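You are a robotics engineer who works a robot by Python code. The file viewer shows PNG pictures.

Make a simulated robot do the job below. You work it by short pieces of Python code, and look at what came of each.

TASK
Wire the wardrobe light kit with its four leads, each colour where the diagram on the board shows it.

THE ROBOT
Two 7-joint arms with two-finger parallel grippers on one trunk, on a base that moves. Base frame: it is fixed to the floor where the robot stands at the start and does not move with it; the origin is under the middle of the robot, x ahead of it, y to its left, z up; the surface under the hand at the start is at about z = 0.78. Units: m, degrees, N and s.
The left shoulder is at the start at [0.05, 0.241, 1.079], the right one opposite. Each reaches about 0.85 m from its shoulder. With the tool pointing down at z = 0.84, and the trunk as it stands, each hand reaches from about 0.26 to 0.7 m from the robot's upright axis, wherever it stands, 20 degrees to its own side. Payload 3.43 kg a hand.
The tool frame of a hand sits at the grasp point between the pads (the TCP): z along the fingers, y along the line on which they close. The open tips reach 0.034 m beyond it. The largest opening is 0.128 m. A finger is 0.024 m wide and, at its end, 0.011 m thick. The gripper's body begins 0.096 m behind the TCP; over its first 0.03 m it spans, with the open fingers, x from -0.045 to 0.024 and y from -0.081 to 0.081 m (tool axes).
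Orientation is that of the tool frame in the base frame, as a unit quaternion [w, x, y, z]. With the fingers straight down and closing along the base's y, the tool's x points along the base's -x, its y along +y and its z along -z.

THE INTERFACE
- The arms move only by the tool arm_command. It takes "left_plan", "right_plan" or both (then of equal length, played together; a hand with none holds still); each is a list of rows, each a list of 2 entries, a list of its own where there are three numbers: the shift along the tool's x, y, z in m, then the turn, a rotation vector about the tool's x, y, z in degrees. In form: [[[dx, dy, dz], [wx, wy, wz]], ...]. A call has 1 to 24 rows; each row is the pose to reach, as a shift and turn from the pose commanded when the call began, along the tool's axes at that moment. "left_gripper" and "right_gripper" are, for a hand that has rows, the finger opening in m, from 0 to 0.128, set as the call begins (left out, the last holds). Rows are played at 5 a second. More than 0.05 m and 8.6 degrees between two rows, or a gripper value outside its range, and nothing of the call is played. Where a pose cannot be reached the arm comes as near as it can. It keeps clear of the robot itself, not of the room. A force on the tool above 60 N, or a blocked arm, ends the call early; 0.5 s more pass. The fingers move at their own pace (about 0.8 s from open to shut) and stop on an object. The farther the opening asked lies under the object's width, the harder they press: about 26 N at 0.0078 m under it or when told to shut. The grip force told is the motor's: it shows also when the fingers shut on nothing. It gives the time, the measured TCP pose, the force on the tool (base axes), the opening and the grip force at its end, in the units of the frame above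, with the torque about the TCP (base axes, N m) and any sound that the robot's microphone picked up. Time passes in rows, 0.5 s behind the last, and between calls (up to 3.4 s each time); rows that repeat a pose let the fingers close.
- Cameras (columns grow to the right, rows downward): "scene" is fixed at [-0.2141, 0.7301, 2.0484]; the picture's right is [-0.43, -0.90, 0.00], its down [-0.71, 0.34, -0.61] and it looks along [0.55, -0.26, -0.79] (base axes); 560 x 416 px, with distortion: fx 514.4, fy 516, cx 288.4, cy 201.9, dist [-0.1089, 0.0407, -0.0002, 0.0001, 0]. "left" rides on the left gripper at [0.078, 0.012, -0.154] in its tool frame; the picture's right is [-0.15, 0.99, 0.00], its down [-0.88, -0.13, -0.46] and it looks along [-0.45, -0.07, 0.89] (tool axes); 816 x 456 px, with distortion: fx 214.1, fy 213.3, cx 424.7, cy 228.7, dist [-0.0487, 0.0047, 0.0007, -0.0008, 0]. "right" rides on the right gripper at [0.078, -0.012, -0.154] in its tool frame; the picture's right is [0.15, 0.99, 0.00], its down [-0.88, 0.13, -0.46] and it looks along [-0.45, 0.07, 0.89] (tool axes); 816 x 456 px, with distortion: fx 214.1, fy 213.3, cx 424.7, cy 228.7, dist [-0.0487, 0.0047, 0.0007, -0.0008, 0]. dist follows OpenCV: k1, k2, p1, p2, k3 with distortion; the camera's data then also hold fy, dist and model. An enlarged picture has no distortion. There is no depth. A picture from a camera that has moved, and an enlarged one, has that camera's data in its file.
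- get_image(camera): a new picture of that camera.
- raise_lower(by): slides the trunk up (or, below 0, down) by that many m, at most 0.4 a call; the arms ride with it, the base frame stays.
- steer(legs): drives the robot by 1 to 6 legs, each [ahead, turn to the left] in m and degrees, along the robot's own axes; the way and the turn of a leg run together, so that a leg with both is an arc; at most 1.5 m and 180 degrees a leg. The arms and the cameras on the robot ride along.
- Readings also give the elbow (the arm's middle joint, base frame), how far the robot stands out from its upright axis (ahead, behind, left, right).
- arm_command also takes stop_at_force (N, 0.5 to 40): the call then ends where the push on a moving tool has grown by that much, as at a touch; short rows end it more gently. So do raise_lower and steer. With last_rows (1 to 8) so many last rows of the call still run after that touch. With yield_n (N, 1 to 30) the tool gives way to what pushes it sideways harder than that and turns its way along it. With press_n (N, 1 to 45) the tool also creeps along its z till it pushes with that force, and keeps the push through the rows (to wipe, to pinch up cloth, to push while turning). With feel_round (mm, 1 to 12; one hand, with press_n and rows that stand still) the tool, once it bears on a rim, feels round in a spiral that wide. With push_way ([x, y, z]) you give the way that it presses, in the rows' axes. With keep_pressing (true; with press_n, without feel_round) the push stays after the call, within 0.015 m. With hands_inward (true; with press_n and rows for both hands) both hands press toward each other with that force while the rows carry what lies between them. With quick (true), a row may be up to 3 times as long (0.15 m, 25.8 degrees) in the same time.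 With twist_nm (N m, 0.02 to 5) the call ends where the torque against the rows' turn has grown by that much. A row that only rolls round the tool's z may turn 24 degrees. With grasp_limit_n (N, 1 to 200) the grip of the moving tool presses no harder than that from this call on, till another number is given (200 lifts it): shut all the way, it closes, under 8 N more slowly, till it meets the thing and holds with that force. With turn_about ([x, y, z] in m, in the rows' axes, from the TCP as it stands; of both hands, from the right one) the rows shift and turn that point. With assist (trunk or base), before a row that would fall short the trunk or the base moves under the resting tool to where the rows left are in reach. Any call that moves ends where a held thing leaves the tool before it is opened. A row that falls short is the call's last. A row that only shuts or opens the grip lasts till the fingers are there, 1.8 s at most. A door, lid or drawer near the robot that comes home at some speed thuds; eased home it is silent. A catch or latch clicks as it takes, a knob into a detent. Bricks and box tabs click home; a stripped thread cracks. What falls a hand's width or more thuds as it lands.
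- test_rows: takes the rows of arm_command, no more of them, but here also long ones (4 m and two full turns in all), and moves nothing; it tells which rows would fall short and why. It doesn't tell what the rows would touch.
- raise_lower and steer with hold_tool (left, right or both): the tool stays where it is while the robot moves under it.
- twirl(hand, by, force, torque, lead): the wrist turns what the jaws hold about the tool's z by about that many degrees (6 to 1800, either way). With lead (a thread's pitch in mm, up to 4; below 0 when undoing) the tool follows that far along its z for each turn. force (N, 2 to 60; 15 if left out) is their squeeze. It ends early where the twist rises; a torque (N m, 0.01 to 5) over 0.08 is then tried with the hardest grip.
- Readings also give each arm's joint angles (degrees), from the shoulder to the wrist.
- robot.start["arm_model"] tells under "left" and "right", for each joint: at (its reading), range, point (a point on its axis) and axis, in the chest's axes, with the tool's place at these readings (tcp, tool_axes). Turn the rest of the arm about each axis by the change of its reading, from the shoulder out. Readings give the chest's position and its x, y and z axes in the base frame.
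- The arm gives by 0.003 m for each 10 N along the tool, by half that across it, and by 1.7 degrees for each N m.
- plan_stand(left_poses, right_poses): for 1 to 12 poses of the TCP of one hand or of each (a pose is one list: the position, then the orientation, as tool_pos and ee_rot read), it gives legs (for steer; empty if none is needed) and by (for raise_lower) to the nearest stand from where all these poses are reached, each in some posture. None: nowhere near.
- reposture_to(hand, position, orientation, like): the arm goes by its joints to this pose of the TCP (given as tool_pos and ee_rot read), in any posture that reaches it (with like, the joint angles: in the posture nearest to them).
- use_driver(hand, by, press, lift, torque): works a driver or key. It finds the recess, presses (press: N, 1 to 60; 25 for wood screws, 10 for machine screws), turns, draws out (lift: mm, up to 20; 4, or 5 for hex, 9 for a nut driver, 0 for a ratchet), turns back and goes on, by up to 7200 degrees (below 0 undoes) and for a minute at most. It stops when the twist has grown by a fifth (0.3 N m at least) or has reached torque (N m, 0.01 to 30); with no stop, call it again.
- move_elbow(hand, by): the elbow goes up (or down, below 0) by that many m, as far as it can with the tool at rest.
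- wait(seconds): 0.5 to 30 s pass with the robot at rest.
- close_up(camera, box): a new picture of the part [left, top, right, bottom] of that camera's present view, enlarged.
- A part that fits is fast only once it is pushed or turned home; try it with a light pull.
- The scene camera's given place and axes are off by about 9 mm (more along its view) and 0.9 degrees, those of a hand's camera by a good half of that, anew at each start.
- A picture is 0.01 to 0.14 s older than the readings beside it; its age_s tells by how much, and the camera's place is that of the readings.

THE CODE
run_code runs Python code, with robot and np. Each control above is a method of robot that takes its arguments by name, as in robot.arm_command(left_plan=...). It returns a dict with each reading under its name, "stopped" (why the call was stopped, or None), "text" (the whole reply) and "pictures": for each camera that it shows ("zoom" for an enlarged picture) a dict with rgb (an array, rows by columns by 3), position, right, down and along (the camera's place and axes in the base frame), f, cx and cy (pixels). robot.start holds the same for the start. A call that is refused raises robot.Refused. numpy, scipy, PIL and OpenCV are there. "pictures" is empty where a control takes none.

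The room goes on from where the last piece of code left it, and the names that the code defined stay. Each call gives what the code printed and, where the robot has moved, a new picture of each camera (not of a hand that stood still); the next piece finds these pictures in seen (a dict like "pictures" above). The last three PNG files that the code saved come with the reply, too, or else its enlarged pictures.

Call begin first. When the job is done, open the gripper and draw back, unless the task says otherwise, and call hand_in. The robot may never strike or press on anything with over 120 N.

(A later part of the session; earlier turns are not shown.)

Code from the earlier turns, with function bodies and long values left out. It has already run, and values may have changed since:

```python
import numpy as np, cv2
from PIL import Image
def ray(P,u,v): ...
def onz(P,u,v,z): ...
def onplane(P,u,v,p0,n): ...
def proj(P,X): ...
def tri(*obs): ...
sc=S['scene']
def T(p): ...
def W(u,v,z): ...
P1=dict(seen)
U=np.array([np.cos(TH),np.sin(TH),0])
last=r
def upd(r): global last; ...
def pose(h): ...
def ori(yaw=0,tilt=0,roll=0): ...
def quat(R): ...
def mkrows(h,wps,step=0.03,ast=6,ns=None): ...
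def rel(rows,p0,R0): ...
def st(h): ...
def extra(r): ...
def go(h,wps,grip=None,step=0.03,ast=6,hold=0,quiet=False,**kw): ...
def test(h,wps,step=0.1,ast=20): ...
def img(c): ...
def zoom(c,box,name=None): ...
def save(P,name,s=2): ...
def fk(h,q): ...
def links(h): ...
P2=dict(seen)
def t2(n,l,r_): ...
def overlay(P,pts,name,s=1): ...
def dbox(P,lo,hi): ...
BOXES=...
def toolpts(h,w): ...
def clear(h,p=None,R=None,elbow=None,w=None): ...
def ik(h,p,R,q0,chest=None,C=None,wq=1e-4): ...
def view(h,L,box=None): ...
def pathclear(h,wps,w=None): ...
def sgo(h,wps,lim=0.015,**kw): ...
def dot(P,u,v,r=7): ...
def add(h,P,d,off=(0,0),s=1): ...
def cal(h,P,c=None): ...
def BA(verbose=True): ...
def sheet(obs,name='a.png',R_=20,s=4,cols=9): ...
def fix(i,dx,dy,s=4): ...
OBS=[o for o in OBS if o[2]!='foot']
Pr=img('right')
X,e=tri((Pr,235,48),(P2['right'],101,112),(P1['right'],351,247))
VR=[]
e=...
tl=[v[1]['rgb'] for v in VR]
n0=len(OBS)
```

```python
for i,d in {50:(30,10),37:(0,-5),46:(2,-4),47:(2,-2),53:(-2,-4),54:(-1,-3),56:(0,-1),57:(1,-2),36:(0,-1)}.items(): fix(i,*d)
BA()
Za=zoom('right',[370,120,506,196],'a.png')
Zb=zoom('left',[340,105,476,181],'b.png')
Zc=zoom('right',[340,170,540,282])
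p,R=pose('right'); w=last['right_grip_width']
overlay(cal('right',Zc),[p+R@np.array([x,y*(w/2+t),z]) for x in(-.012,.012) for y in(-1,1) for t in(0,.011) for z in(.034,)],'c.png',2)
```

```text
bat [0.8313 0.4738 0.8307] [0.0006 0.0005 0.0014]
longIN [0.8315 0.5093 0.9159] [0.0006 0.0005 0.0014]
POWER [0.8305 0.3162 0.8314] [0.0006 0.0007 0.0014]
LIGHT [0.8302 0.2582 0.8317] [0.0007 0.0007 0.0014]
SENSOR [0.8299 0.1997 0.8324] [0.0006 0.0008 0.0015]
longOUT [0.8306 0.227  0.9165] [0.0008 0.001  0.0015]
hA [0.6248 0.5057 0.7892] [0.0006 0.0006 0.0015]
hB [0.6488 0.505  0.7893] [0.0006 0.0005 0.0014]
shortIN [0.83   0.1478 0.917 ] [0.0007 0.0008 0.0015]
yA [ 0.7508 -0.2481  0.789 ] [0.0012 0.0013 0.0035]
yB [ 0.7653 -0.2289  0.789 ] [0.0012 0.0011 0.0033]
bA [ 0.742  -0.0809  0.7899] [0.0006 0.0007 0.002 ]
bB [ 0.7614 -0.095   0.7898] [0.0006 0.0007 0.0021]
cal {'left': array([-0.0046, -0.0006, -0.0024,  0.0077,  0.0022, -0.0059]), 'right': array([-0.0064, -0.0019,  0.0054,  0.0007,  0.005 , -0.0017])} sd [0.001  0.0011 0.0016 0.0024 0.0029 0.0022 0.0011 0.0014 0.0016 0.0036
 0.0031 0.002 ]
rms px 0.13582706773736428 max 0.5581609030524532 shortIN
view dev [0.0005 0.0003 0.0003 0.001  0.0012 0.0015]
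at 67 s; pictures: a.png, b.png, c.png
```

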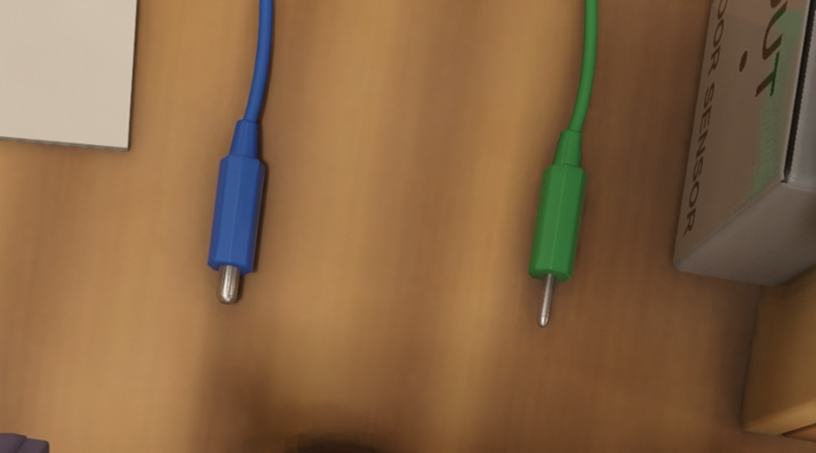

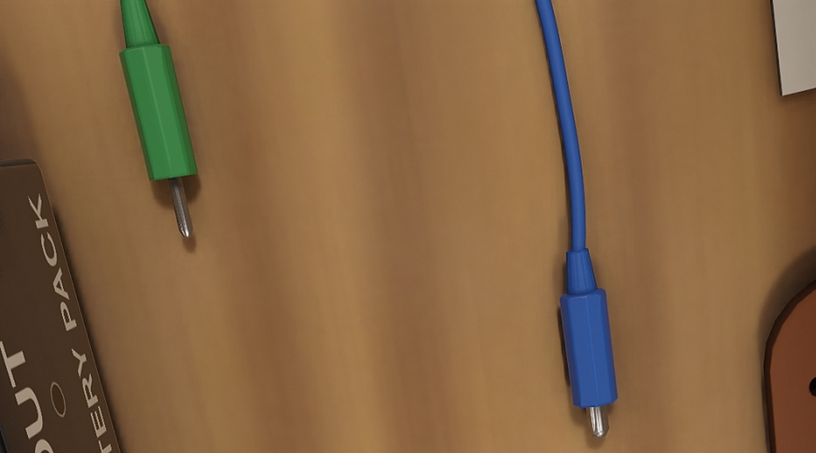

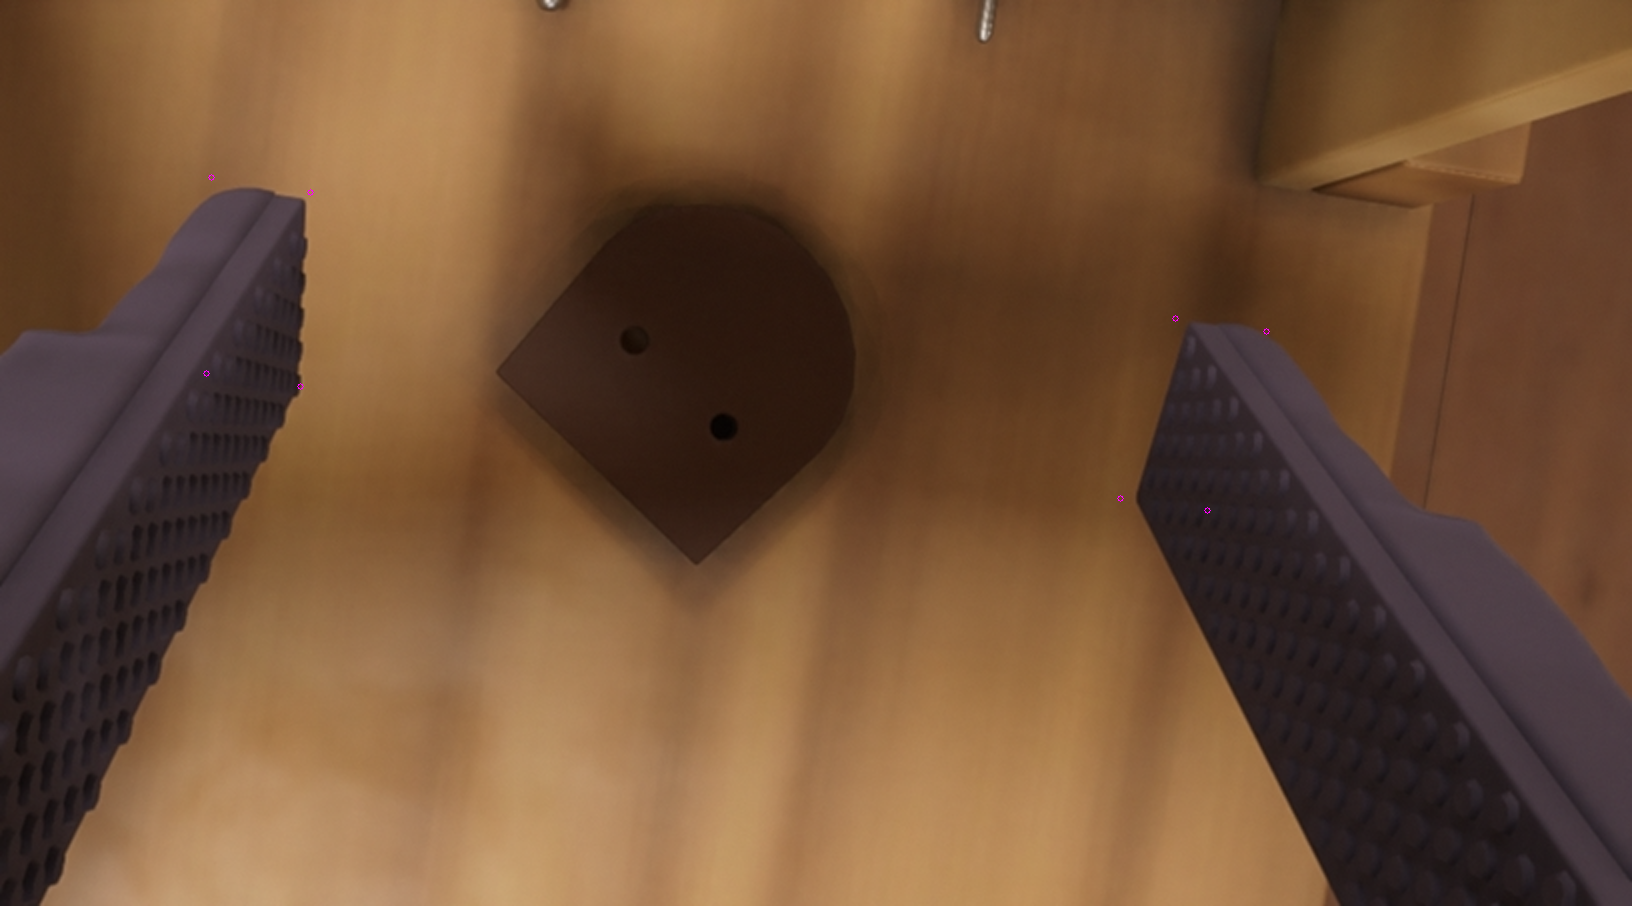

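```python
def mz(h,P,pts,z):
    Q=cal(h,P); return {k:T(onz(Q,*v,z)).round(4) for k,v in pts.items()}
def show(d):
    for k,v in d.items(): print('  ',k,v)
show(mz('right',Za,dict(b_tip=(228,304),b_front=(232,268),b_back=(243,160),b_boot=(248,121),b_l=(214,210),b_r=(259,215),g_tip=(542,326),g_front=(551,275),g_back=(565,168),g_boot=(572,130),g_l=(536,220),g_r=(578,224),gp_l=(541,300),gp_r=(551,301),bp_l=(219,288),bp_r=(239,289)),0.789))
show(mz('left',Zb,dict(b_tip=(600,437),b_front=(596,405),b_back=(583,294),b_l=(566,350),b_r=(612,346),g_tip=(188,237),g_front=(173,177),g_back=(145,48),g_l=(135,115),g_r=(182,108)),0.789))
Q=cal('right',Za); print('door',T(onplane(Q,743,61,W(0.8297,0,0),U)))
X,e=tri((cal('right',Za),743,61),(cal('right',VR[4][1]),648,1110-906)); print(T(X),e)
Q=cal('right',Zc); print('board corner',T(onz(Q,630,90,0.783)),'table edge',T(onz(Q,712,110,0.783)))
Q=cal('right',VR[5][1]); print('bar end',T(onplane(Q,1388-816,1088-906,W(0.83,0,0),U)),T(onplane(Q,1405-816,1100-906,W(0.83,0,0),U)))
Q=cal('right',VR[1][1]); print('shortbar',[T(onplane(Q,a-816,b,W(0.83,0,0),U)) for a,b in[(1305,401),(1294,356)]])
Q=cal('right',Pr); print('rear edge',T(onz(Q,244,188,0.783)),T(onz(Q,410,210,0.783)),'black',T(onz(Q,290,142,0.786)),'yellow',T(onz(Q,345,167,0.786)),'brown',T(onz(Q,403,174,0.786)))
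```

```text
b_tip [ 0.7181 -0.0215  0.789 ]
   b_front [ 0.7178 -0.0121  0.789 ]
   b_back [0.7168 0.0159 0.789 ]
   b_boot [0.7166 0.0261 0.789 ]
   b_l [0.7111 0.002  0.789 ]
   b_r [0.7229 0.0026 0.789 ]
   g_tip [ 0.8012 -0.0141  0.789 ]
   g_front [ 0.8016 -0.0005  0.789 ]
   g_back [0.8011 0.0279 0.789 ]
   g_boot [0.8015 0.038  0.789 ]
   g_l [0.7954 0.0132 0.789 ]
   g_r [0.8068 0.014  0.789 ]
   gp_l [ 0.7999 -0.0074  0.789 ]
   gp_r [ 0.8026 -0.0072  0.789 ]
   bp_l [ 0.7152 -0.0178  0.789 ]
   bp_r [ 0.7204 -0.0172  0.789 ]
   b_tip [0.7068 0.5102 0.789 ]
   b_front [0.7069 0.5017 0.789 ]
   b_back [0.7072 0.4735 0.789 ]
   b_l [0.7131 0.4866 0.789 ]
   b_r [0.7012 0.4873 0.789 ]
   g_tip [0.8029 0.4462 0.789 ]
   g_front [0.803  0.4325 0.789 ]
   g_back [0.8023 0.4048 0.789 ]
   g_l [0.8084 0.418  0.789 ]
   g_r [0.7969 0.4182 0.789 ]
door [0.8297 0.0424 0.8325]
[0.829  0.0413 0.8387] [0.0021, 0.0021]
board corner [ 0.8622 -0.0311  0.783 ] table edge [ 0.8969 -0.0339  0.783 ]
bar end [ 0.83   -0.0138  0.8964] [ 0.83   -0.0266  0.9185]
shortbar [array([0.83  , 0.1715, 0.9402]), array([0.83  , 0.1717, 0.8958])]
rear edge [ 0.8958 -0.5375  0.783 ] [ 0.8944 -0.0403  0.783 ] black [ 0.742  -0.3737  0.786 ] yellow [ 0.7886 -0.2317  0.786 ] brown [ 0.7846 -0.0727  0.786 ]
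at 67 s; pictures: none, as the robot has not moved
```

```python
sgo('left',[(W(0.72,0.56,1.02),ori(45,0)),(W(0.62,0.70,1.03),ori(-30,5)),(W(0.42,0.74,1.0),ori(-80,15))],hold=1)
Pl=img('left')
pts=[W(u,v,0.783) for u in (0.40,0.35,0.30) for v in np.arange(0.0,0.56,0.05)]
overlay(cal('left',Pl),pts,'a.png',2)
```

```text
>> left joints allow a turn about the tool's z of: [130.0, -200.0]
  >> left joints allow a turn about the tool's z of: [80.0, -260.0]
left uvz [0.4198 0.7414 1.0012] yaw -79.8 tilt 15.0 roll 0.4 F [ 0.2 -0.2  0.3] w 0.1001 gf 0.1 q [111.2, 123.2, -100.7, 114.7, 97.6, -100.0, -85.1] elb [0.118 0.737 1.173] | stop: None
   path {'card': 0.071, 'board': 0.061, 'bars': 0.034} now {}
at 73 s; pictures: scene, left, a.png
```

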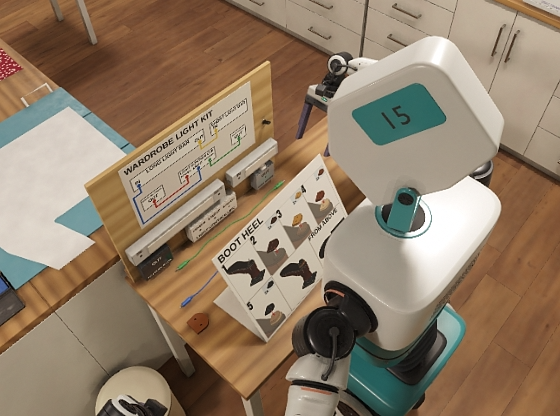

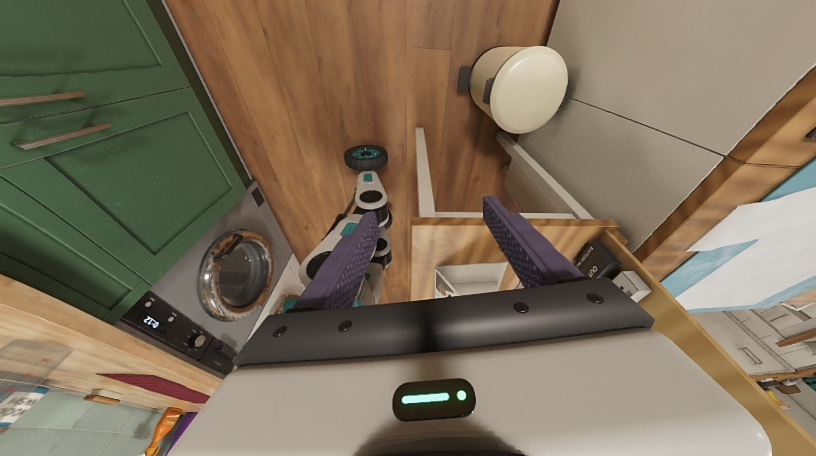

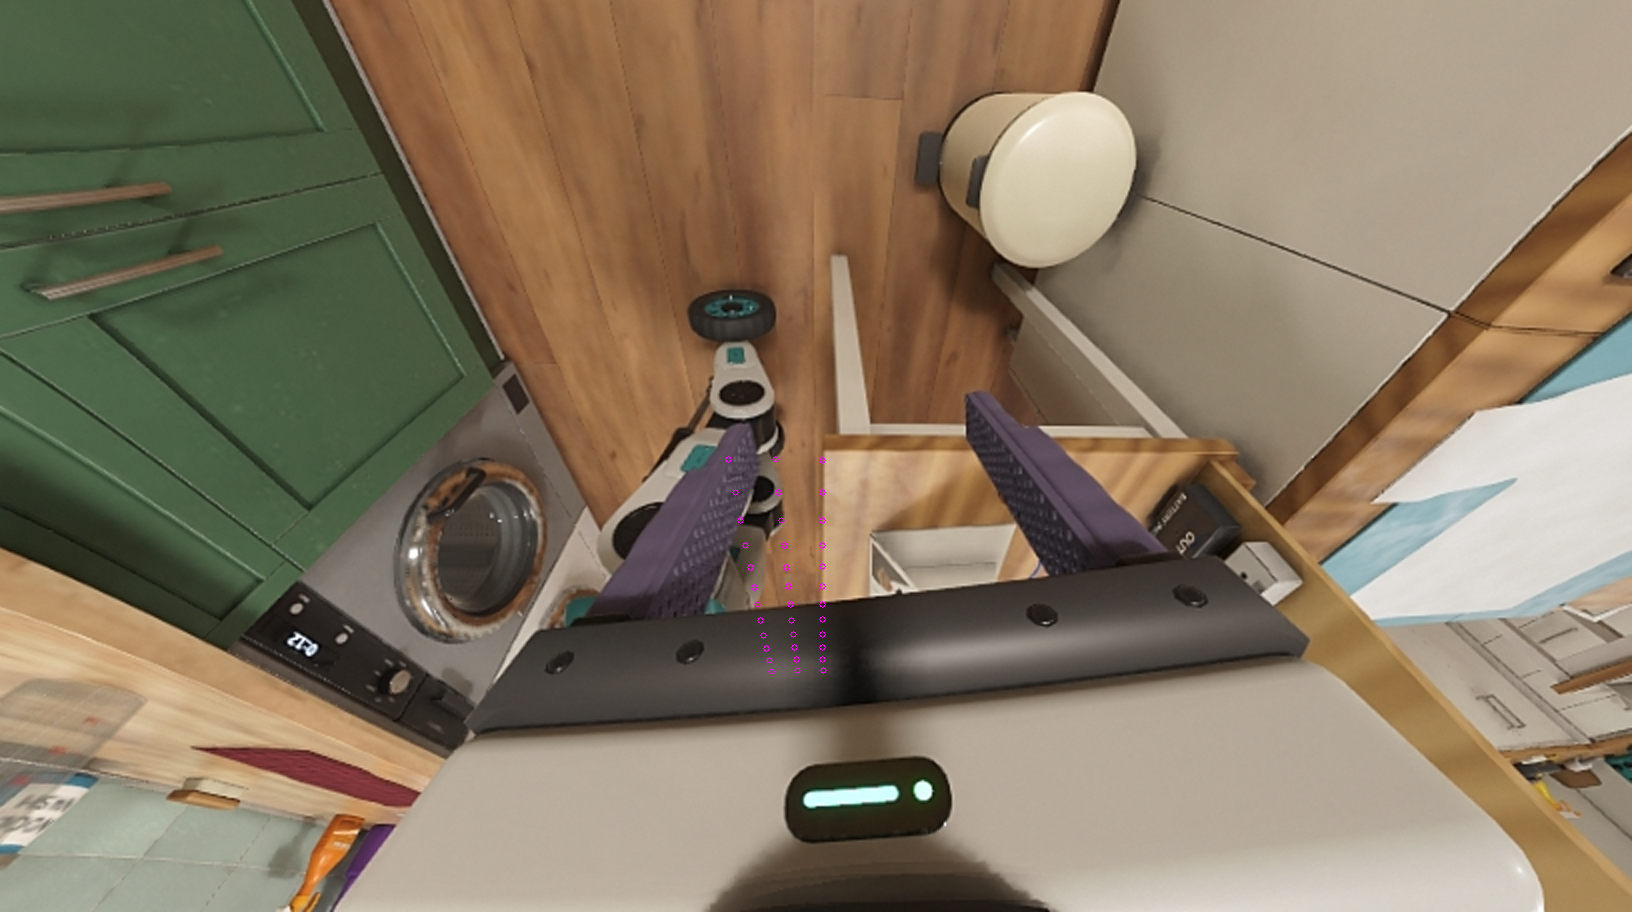

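```python
sgo('left',[(W(0.42,0.72,0.98),ori(-85,45))],hold=1,grip=0.128)
Pl=img('left')
pts=[W(u,0.23,z) for u in (0.40,0.30) for z in np.arange(0.583,1.1,0.1)]
overlay(cal('left',Pl),pts,'a.png',2)
```

```text
>> left joints allow a turn about the tool's z of: [70.0, -300.0]
left uvz [0.4209 0.72   0.9786] yaw -85.0 tilt 44.9 roll -0.2 F [-0.6  0.6  0.1] w 0.128 gf 0.0 q [112.2, 118.8, -114.7, 92.7, 122.2, -99.8, -106.1] elb [0.135 0.749 1.173] | stop: None
   path {} now {}
at 75 s; pictures: scene, left, a.png
```

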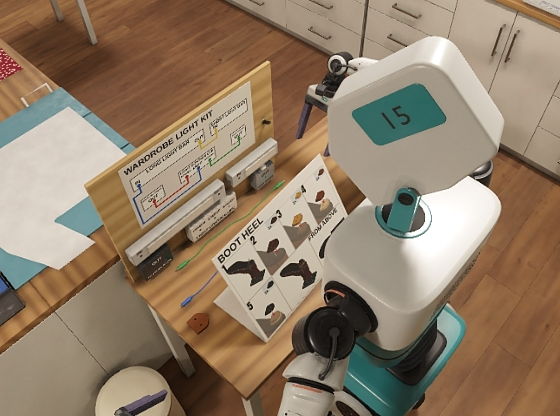

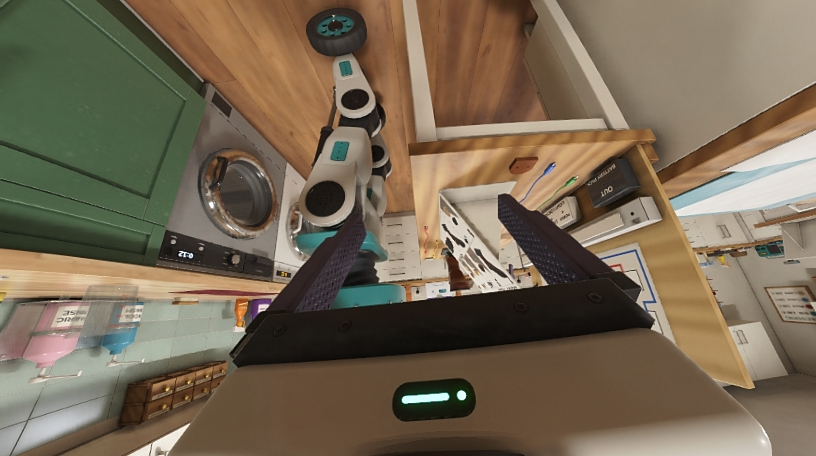

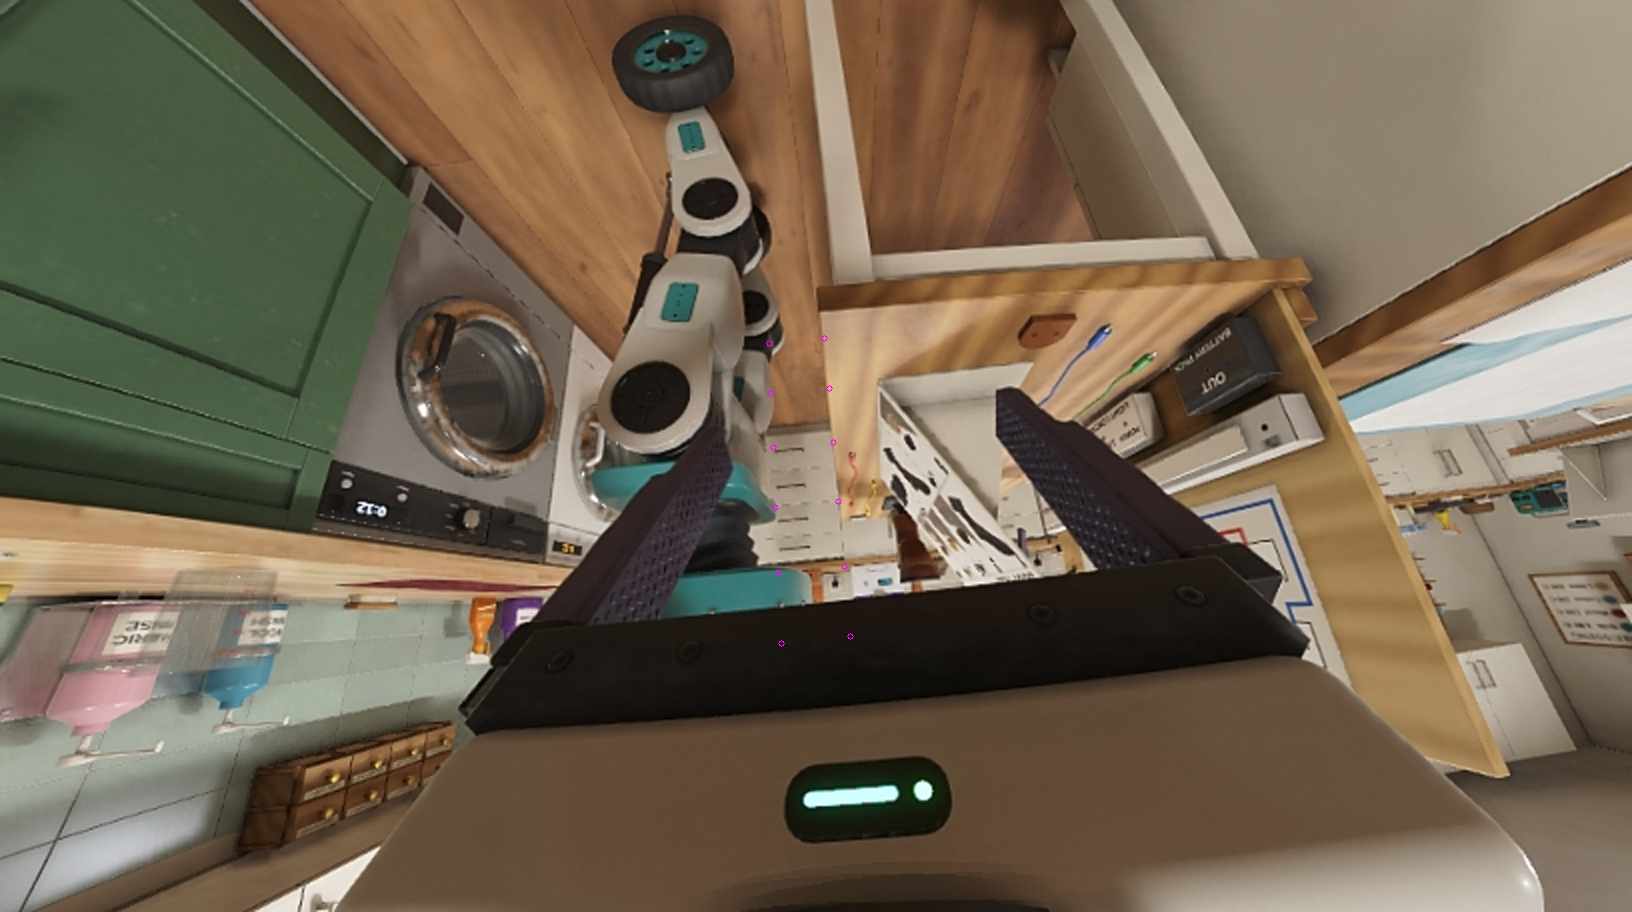

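```python
Q=cal('left',Pl); print('green cab',T(onz(Q,205,83,0)),T(onz(Q,125,0,0)),'wheel',T(onz(Q,336,24,0.1)),'leg',T(onz(Q,410,5,0.1)))
sgo('left',[(W(0.50,0.72,1.08),ori(-50,15)),(W(0.66,0.62,1.12),ori(0,0)),(W(0.72,0.54,1.08),ori(60,0))],grip=0.04)
sgo('right',[(W(0.76,-0.08,1.02),ori(-90,-20))],grip=0.04)
r=upd(robot.steer(legs=[[0.065,0]],hold_tool='both')); extra(r); print(T(r['chest position']), r['robot x, y, heading']); st('left');st('right')
```

```text
green cab [-0.5245  0.2374  0.    ] [-0.5117  0.5411  0.    ] wheel [0.1836 0.4463 0.1   ] leg [0.4462 0.4818 0.1   ]
  >> left joints allow a turn about the tool's z of: [240.0, -90.0]
  >> left joints allow a turn about the tool's z of: [260.0, -70.0]
left uvz [0.7205 0.5411 1.0811] yaw 60.2 tilt -0.0 roll 0.2 F [ 0.3 -0.1  0.6] w 0.0403 gf 0.1 q [102.2, 50.7, -92.4, 85.9, 97.3, -97.7, 95.7] elb [0.467 0.695 1.274] | stop: None
   path {'board': 0.057} now {'board': 0.07}
  >> right joints allow a turn about the tool's z of: [250.0, -100.0]
right uvz [ 0.7592 -0.0795  1.0199] yaw -90.1 tilt -20.2 roll 0.2 F [ 0.   0.  -0.2] w 0.0401 gf 0.1 q [91.3, 51.0, -90.1, 70.3, -70.5, 84.3, -71.5] elb [ 0.471 -0.242  1.235] | stop: None
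   path {'board': 0.047, 'bars': 0.068, 'boot': 0.054, 'switch': 0.065} now {'board': 0.07, 'switch': 0.077}
[0.2734 0.2289 1.2303] [0.1736, 0.3125, 20.8]
left uvz [0.7206 0.5414 1.0812] yaw 59.9 tilt 0.0 roll 0.0 F [-0.1  0.4  0. ] w 0.0403 gf 0.2 q [102.6, 60.6, -90.4, 103.3, 98.6, -98.9, 103.4] elb [0.489 0.728 1.267] | stop: None
right uvz [ 0.7593 -0.0807  1.0194] yaw -90.1 tilt -20.2 roll 0.2 F [0.1 0.7 0.1] w 0.0401 gf 0.2 q [91.0, 62.9, -89.4, 89.9, -71.6, 82.2, -64.0] elb [ 0.48  -0.278  1.236] | stop: None
at 85 s; pictures: scene, right, left
```

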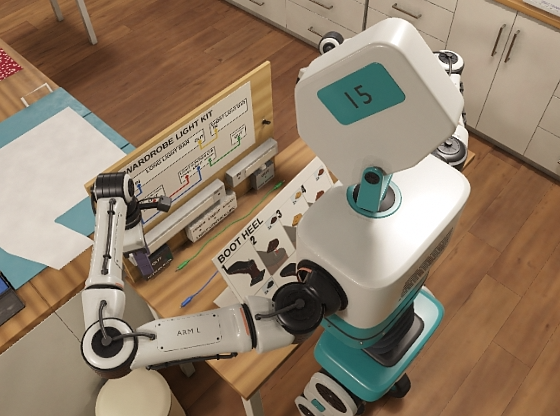

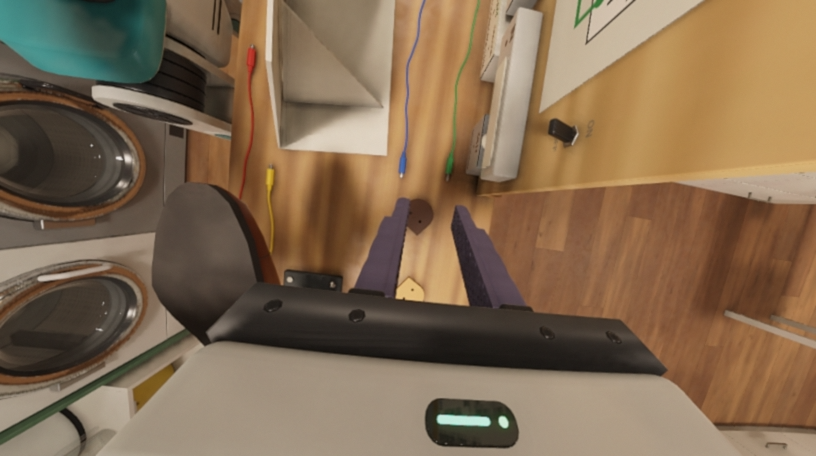

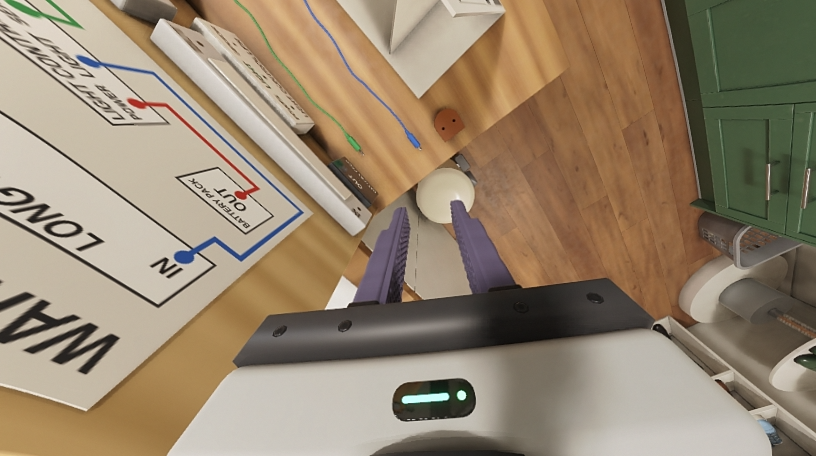

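```python
BOXES['bars']=([0.826,-0.022,0.894],[0.86,0.535,0.942]);BOXES['board']=([0.86,-0.032,0.78],[0.885,0.56,1.235])
BOXES['low']=([0.83,0.005,0.80],[0.86,0.525,0.868])
Rg=ori(-90,-40); cor=np.array([-0.012,0,0.034])
pg=W(0.8013,0.010,0.784)-Rg@cor
test('right',[(pg-0.12*Rg[:,2],Rg),(pg,Rg)])
sgo('right',[(pg-0.12*Rg[:,2]+W(-0.01,0,0),Rg)],grip=0.022)
sgo('right',[(pg-0.035*Rg[:,2],Rg)],lim=0.004,hold=1)
Za=zoom('right',[340,130,520,232],'a.png')
```

```text
every row is in reach
  >> right joints allow a turn about the tool's z of: [280.0, -80.0]
right uvz [ 0.792  -0.0794  0.9111] yaw -90.4 tilt -39.9 roll -0.0 F [-0.   0.4  0.1] w 0.0222 gf 0.1 q [70.9, 56.3, -85.3, 65.8, -53.6, 72.6, -92.0] elb [ 0.504 -0.262  1.172] | stop: None
   path {'board': 0.041, 'bars': 0.027, 'switch': 0.08, 'boot': 0.076, 'low': 0.059} now {'board': 0.049, 'bars': 0.029, 'low': 0.061, 'arm-boot': 0.044}
  >> right joints allow a turn about the tool's z of: [290.0, -80.0]
right uvz [ 0.8021 -0.0254  0.8462] yaw -89.8 tilt -40.0 roll -0.0 F [ 0.1  0.5 -0.5] w 0.0222 gf 0.1 q [64.8, 47.3, -85.9, 61.1, -54.9, 65.2, -93.2] elb [ 0.528 -0.224  1.134] | stop: None
   path {'board': 0.033, 'bars': 0.022, 'low': 0.007, 'switch': 0.058} now {'board': 0.032, 'bars': 0.022, 'switch': 0.057, 'low': 0.006, 'arm-boot': -0.0}
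at 88 s; pictures: scene, right, a.png
```

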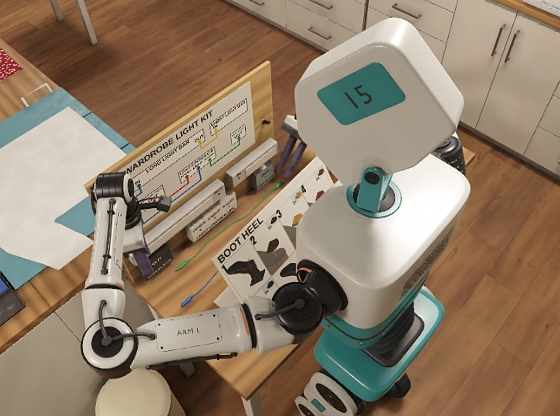

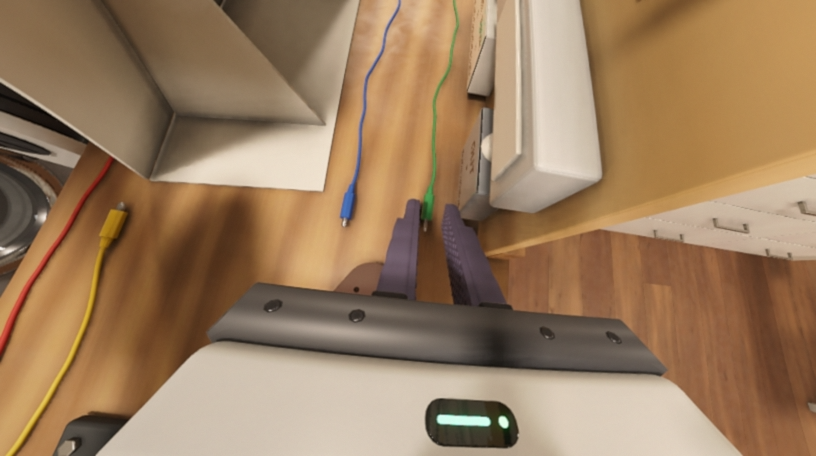

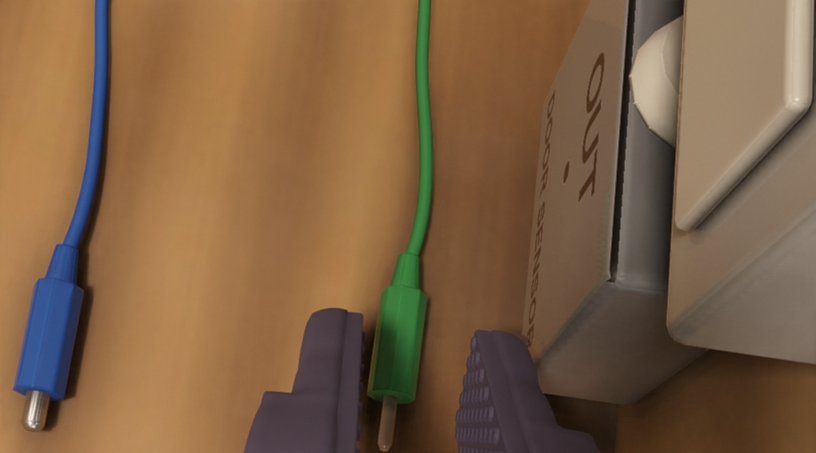

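```python
r=upd(robot.move_elbow(hand='right',by=0.09)); extra(r); st('right'); print(clear('right'))
```

```text
right uvz [ 0.8007 -0.0257  0.8446] yaw -89.8 tilt -40.0 roll -0.0 F [-0.9 -0.2 -0.3] w 0.0222 gf 0.0 q [91.8, 37.6, -144.2, 60.9, -3.5, 53.7, -116.6] elb [ 0.579 -0.193  1.223] | stop: None
{'board': 0.034, 'bars': 0.023, 'switch': 0.058, 'low': 0.007, 'arm-boot': 0.054}
at 90 s; pictures: scene
```

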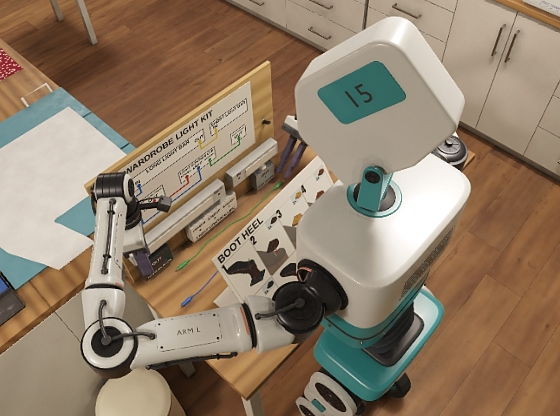

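```python
sgo('right',[(pg+W(0,0,0.006),Rg)],lim=0.002,step=0.01,stop_at_force=5)
go('right',[(pg+W(0,0,-0.006),Rg)],step=0.001,stop_at_force=2.5)
p,R=pose('right'); print('corner',T(p+R@cor), clear('right'))
Za=zoom('right',[340,130,520,232],'a.png')
```

```text
>> right joints allow a turn about the tool's z of: [290.0, -70.0]
right uvz [ 0.8015 -0.0027  0.8266] yaw -89.6 tilt -39.9 roll -0.1 F [0.4 0.6 0. ] w 0.0222 gf 0.1 q [87.1, 36.9, -137.6, 60.3, -9.0, 51.3, -113.3] elb [ 0.577 -0.189  1.202] | stop: None
   path {'board': 0.014, 'bars': 0.019, 'switch': 0.042, 'low': 0.005} now {'board': 0.013, 'bars': 0.017, 'switch': 0.041, 'low': 0.004, 'arm-boot': 0.039}
  >> right joints allow a turn about the tool's z of: [290.0, -70.0]
  >> stopped in row 15 (right hand): the force on the tool changed by as much as was asked; the commanded pose now lies on the row's line, as far along as the tool got
right uvz [ 0.8019 -0.0031  0.814 ] yaw -90.1 tilt -40.0 roll 0.2 F [-0.1 -0.1  0.3] w 0.0224 gf 0.6 q [80.8, 39.7, -125.4, 59.0, -20.9, 52.2, -108.1] elb [ 0.567 -0.197  1.179] | stop: stopped in row 15 (right hand): the force on the tool changed by as much as was asked; the commanded pose now lies on the row's line, as far along as the tool got
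corner [0.802  0.0096 0.7802] {'board': 0.014, 'bars': 0.024, 'switch': 0.045, 'low': 0.004, 'arm-boot': 0.02}
at 95 s; pictures: scene, right, a.png
```

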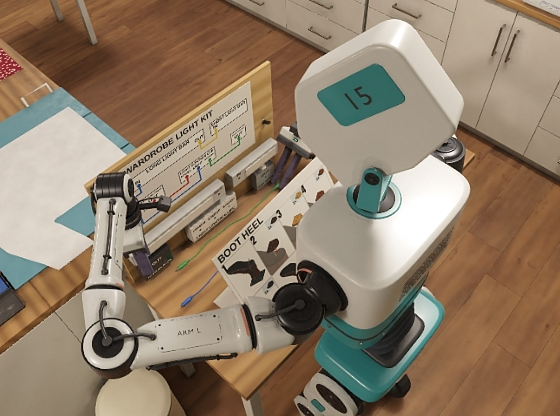

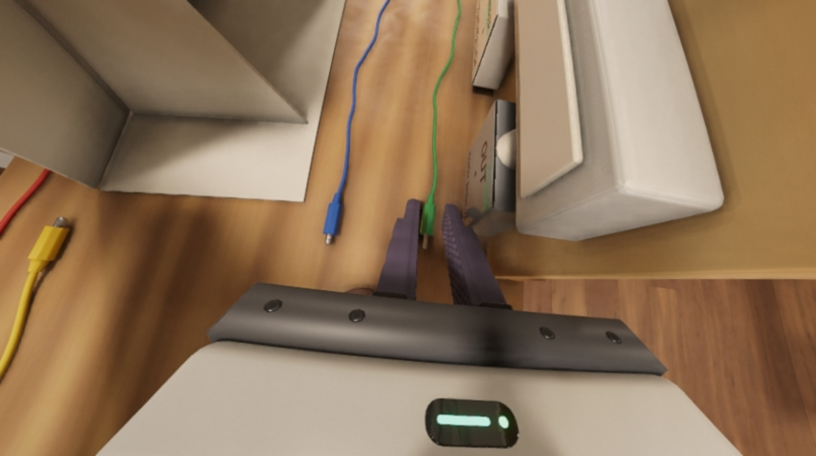

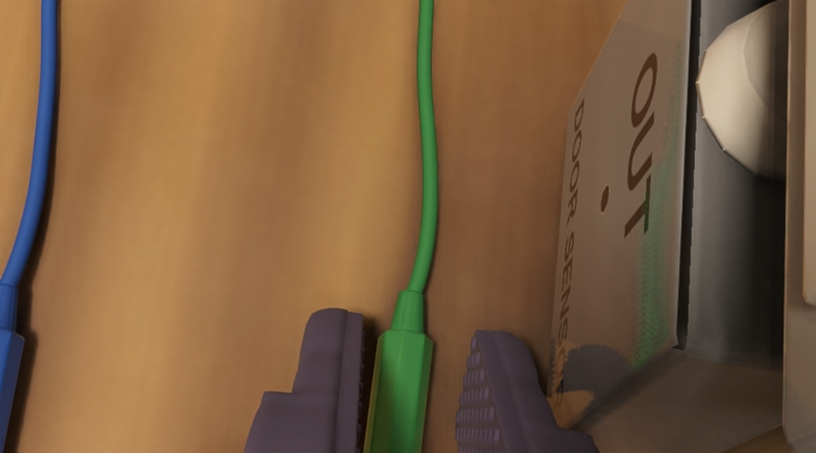

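```python
Za_door=Za
p,R=pose('right')
go('right',[(p+W(0,0,0.0015),Rg)],quiet=True)
go('right',[(None,None)],grip=0.0,hold=4)
gp=np.array([-0.008,0,0.030])
def at(pos,o,g): 
    R=ori(*o); return (W(*pos)-R@g,R)
sgo('right',[at((0.80,-0.03,0.83),(-90,-40),gp)],lim=0.002,step=0.012)
r=upd(robot.move_elbow(hand='right',by=0.06)); print(clear('right'))
wp=[at((0.81,-0.07,0.83),(-90,-28),gp),at((0.83,-0.12,0.825),(-90,-15),gp),at((0.835,-0.19,0.81),(-90,-8),gp)]
test('right',wp)
for w_ in wp:
    sgo('right',[w_],lim=0.01,step=0.015,quiet=True); st('right')
    if clear('right').get('arm-boot',1)<0.025: r=upd(robot.move_elbow(hand='right',by=0.06)); print(clear('right'))
```

```text
>> right joints allow a turn about the tool's z of: [290.0, -70.0]
right uvz [ 0.8014 -0.0024  0.8154] yaw -90.1 tilt -40.0 roll 0.2 F [ 0.7  0.4 -0.2] w 0.0108 gf 26.1 q [81.1, 39.9, -125.4, 59.4, -21.1, 52.1, -107.9] elb [ 0.565 -0.199  1.178] | stop: None
  >> right joints allow a turn about the tool's z of: [290.0, -70.0]
right uvz [ 0.8008 -0.042   0.8582] yaw -90.3 tilt -40.4 roll -0.0 F [-0.6 -0.7  0.1] w 0.0108 gf 25.1 q [84.5, 46.0, -122.9, 60.8, -25.2, 58.4, -106.3] elb [ 0.547 -0.225  1.198] | stop: None
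   path {'board': 0.021, 'bars': 0.025, 'switch': 0.047, 'low': 0.012} now {'board': 0.041, 'bars': 0.031, 'switch': 0.073, 'low': 0.02, 'arm-boot': 0.04}
{'board': 0.04, 'bars': 0.032, 'switch': 0.074, 'low': 0.021, 'arm-boot': 0.055}
every row is in reach
   path {'board': 0.037, 'bars': 0.034, 'switch': 0.065, 'low': 0.026} now {'board': 0.039, 'bars': 0.052, 'switch': 0.063, 'low': 0.055}
right uvz [ 0.8092 -0.0766  0.8616] yaw -90.3 tilt -27.5 roll -0.0 F [ 0.6 -0.  -0.2] w 0.0108 gf 25.9 q [96.4, 41.8, -139.5, 63.5, -26.5, 53.6, -101.0] elb [ 0.566 -0.207  1.243] | stop: None
   path {'board': 0.041, 'bars': 0.06, 'switch': 0.06, 'low': 0.065} now {'board': 0.043, 'switch': 0.062}
right uvz [ 0.8304 -0.1212  0.8567] yaw -89.7 tilt -15.3 roll -0.0 F [-1.   0.2 -0.7] w 0.0108 gf 25.2 q [94.5, 39.0, -136.2, 57.0, -41.5, 56.8, -93.0] elb [ 0.572 -0.197  1.239] | stop: None
   path {'board': 0.047, 'switch': 0.067} now {'board': 0.075, 'arm-boot': 0.069}
right uvz [ 0.8346 -0.1846  0.8399] yaw -90.2 tilt -7.9 roll -0.1 F [-0.   0.2 -0.2] w 0.0108 gf 25.6 q [86.3, 41.5, -123.0, 48.2, -57.9, 62.5, -92.3] elb [ 0.564 -0.208  1.205] | stop: None
at 104 s; pictures: scene, right
```

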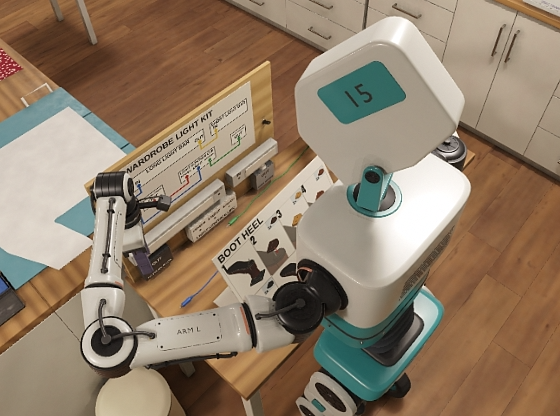

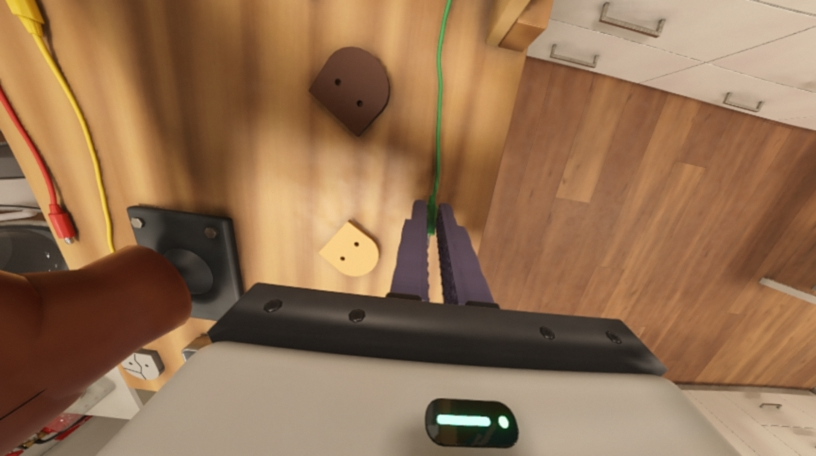

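```python
sgo('right',[at((0.835,-0.225,0.803),(-90,-8),gp)],step=0.01,quiet=True)
go('right',[at((0.835,-0.23,0.792),(-90,-8),gp)],step=0.002,stop_at_force=3); print(clear('right'))
go('right',[(None,None)],grip=0.03,hold=2,quiet=True)
p,R=pose('right')
sgo('right',[(p+W(0,0,0.05),R),(W(0.79,-0.13,0.95),ori(-90,0))],quiet=True);st('right')
```

```text
path {} now {'arm-boot': 0.059}
  >> right joints allow a turn about the tool's z of: [280.0, -70.0]
  >> stopped in row 5 (right hand): the force on the tool changed by as much as was asked; the commanded pose now lies on the row's line, as far along as the tool got
right uvz [ 0.8346 -0.2233  0.8292] yaw -89.9 tilt -8.1 roll 0.1 F [-0.   0.2  0.8] w 0.0108 gf 26.1 q [81.5, 40.4, -119.8, 36.7, -55.2, 65.6, -102.1] elb [ 0.567 -0.204  1.187] | stop: stopped in row 5 (right hand): the force on the tool changed by as much as was asked; the commanded pose now lies on the row's line, as far along as the tool got
{'arm-boot': 0.056}
   path {'board': 0.058, 'switch': 0.074} now {'board': 0.059, 'switch': 0.074}
right uvz [ 0.7908 -0.1301  0.9503] yaw -89.9 tilt 0.3 roll 0.0 F [ 0.5 -0.9 -0.4] w 0.0297 gf 0.0 q [106.9, 50.1, -125.1, 83.0, -76.1, 70.1, -63.0] elb [ 0.53  -0.241  1.284] | stop: None
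at 110 s; pictures: scene, right
```

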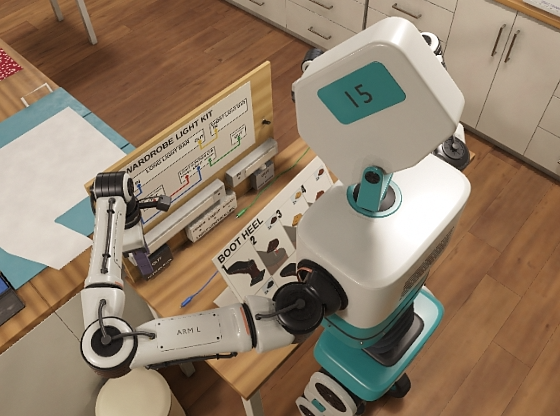

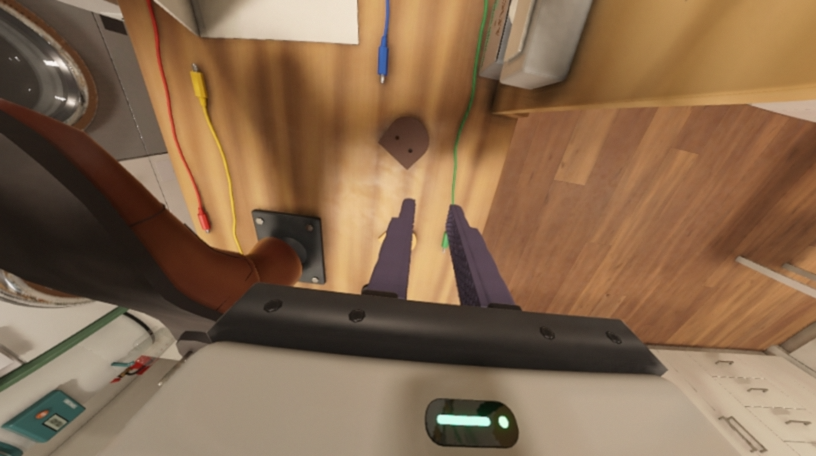

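```python
def go2(wl,wr,gl=None,gr=None,step=0.03,ast=6,hold=0,lim=0.012,quiet=False,**kw):
    if isinstance(wl,tuple): wl=[wl]
    if isinstance(wr,tuple): wr=[wr]
    for h,w_,g in(('left',wl,gl),('right',wr,gr)):
        m=pathclear(h,w_,w=max(g or 0,last[h+'_grip_width']))
        if not quiet: print('  path',h,m)
        if m and min(m.values())<lim: raise Exception('too close %s %s'%(h,m))
    ns=np.maximum(mkrows('left',wl,step,ast)[1],mkrows('right',wr,step,ast)[1])
    rl=mkrows('left',wl,ns=ns)[0]; rr=mkrows('right',wr,ns=ns)[0]; rl+=[rl[-1]]*hold; rr+=[rr[-1]]*hold
    a0,b0=pose('left'),pose('right')
    while rl:
        cl,cr,rl,rr=rl[:24],rr[:24],rl[24:],rr[24:]
        a=dict(left_plan=rel(cl,*a0),right_plan=rel(cr,*b0))
        if gl is not None:a['left_gripper']=gl
        if gr is not None:a['right_gripper']=gr
        r=upd(robot.arm_command(**a,**kw)); a0,b0=cl[-1],cr[-1]
        if r['stopped']: extra(r); break
        if max(np.linalg.norm(pose('left')[0]-a0[0]),np.linalg.norm(pose('right')[0]-b0[0]))>0.01: print('SHORT'); extra(r); break
    if not quiet:
        for h in('left','right'): st(h); print('     ',clear(h))
    return r
TILT=6
G=np.array([0,0,0.0302])   # plug axis in the tool frame, nominal
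go2([at((0.735,0.485,1.0),(90,TILT),G),at((0.735,0.485,0.90),(90,TILT),G),at((0.707,0.485,0.835),(90.6,TILT),G)],
    [at((0.76,-0.05,0.92),(-88,TILT),G),at((0.745,0.005,0.86),(-88,TILT),G),at((0.725,0.005,0.835),(-88,TILT),G)],gl=0.03,gr=0.03,hold=1)
Zl=zoom('left',[356,150,492,226],'a.png');Zr=zoom('right',[356,150,492,226],'b.png')
```

```text
path left {'board': 0.059, 'bars': 0.055, 'card': 0.042, 'low': 0.069}
  path right {'board': 0.026, 'switch': 0.013, 'bars': 0.038, 'boot': 0.06, 'card': 0.037, 'low': 0.055}
left uvz [0.7081 0.4823 0.8656] yaw 90.5 tilt 6.0 roll 0.2 F [-0.2  0.5  0.5] w 0.0305 gf 0.0 q [83.7, 48.1, -106.0, 104.4, 77.3, -76.4, 149.8] elb [0.542 0.689 1.201] | stop: None
      {'card': 0.046, 'bars': 0.054, 'arm-card': 0.065}
right uvz [0.7234 0.0086 0.8639] yaw -88.1 tilt 5.8 roll 0.1 F [0.  0.1 0.6] w 0.0297 gf 0.0 q [98.1, 36.1, -125.7, 100.1, -91.8, 63.4, -28.9] elb [ 0.583 -0.182  1.258] | stop: None
      {'card': 0.036, 'board': 0.07, 'bars': 0.041, 'switch': 0.048, 'boot': 0.059, 'low': 0.079, 'arm-card': 0.05, 'arm-boot': 0.074}
at 113 s; pictures: scene, right, left, a.png, b.png
```

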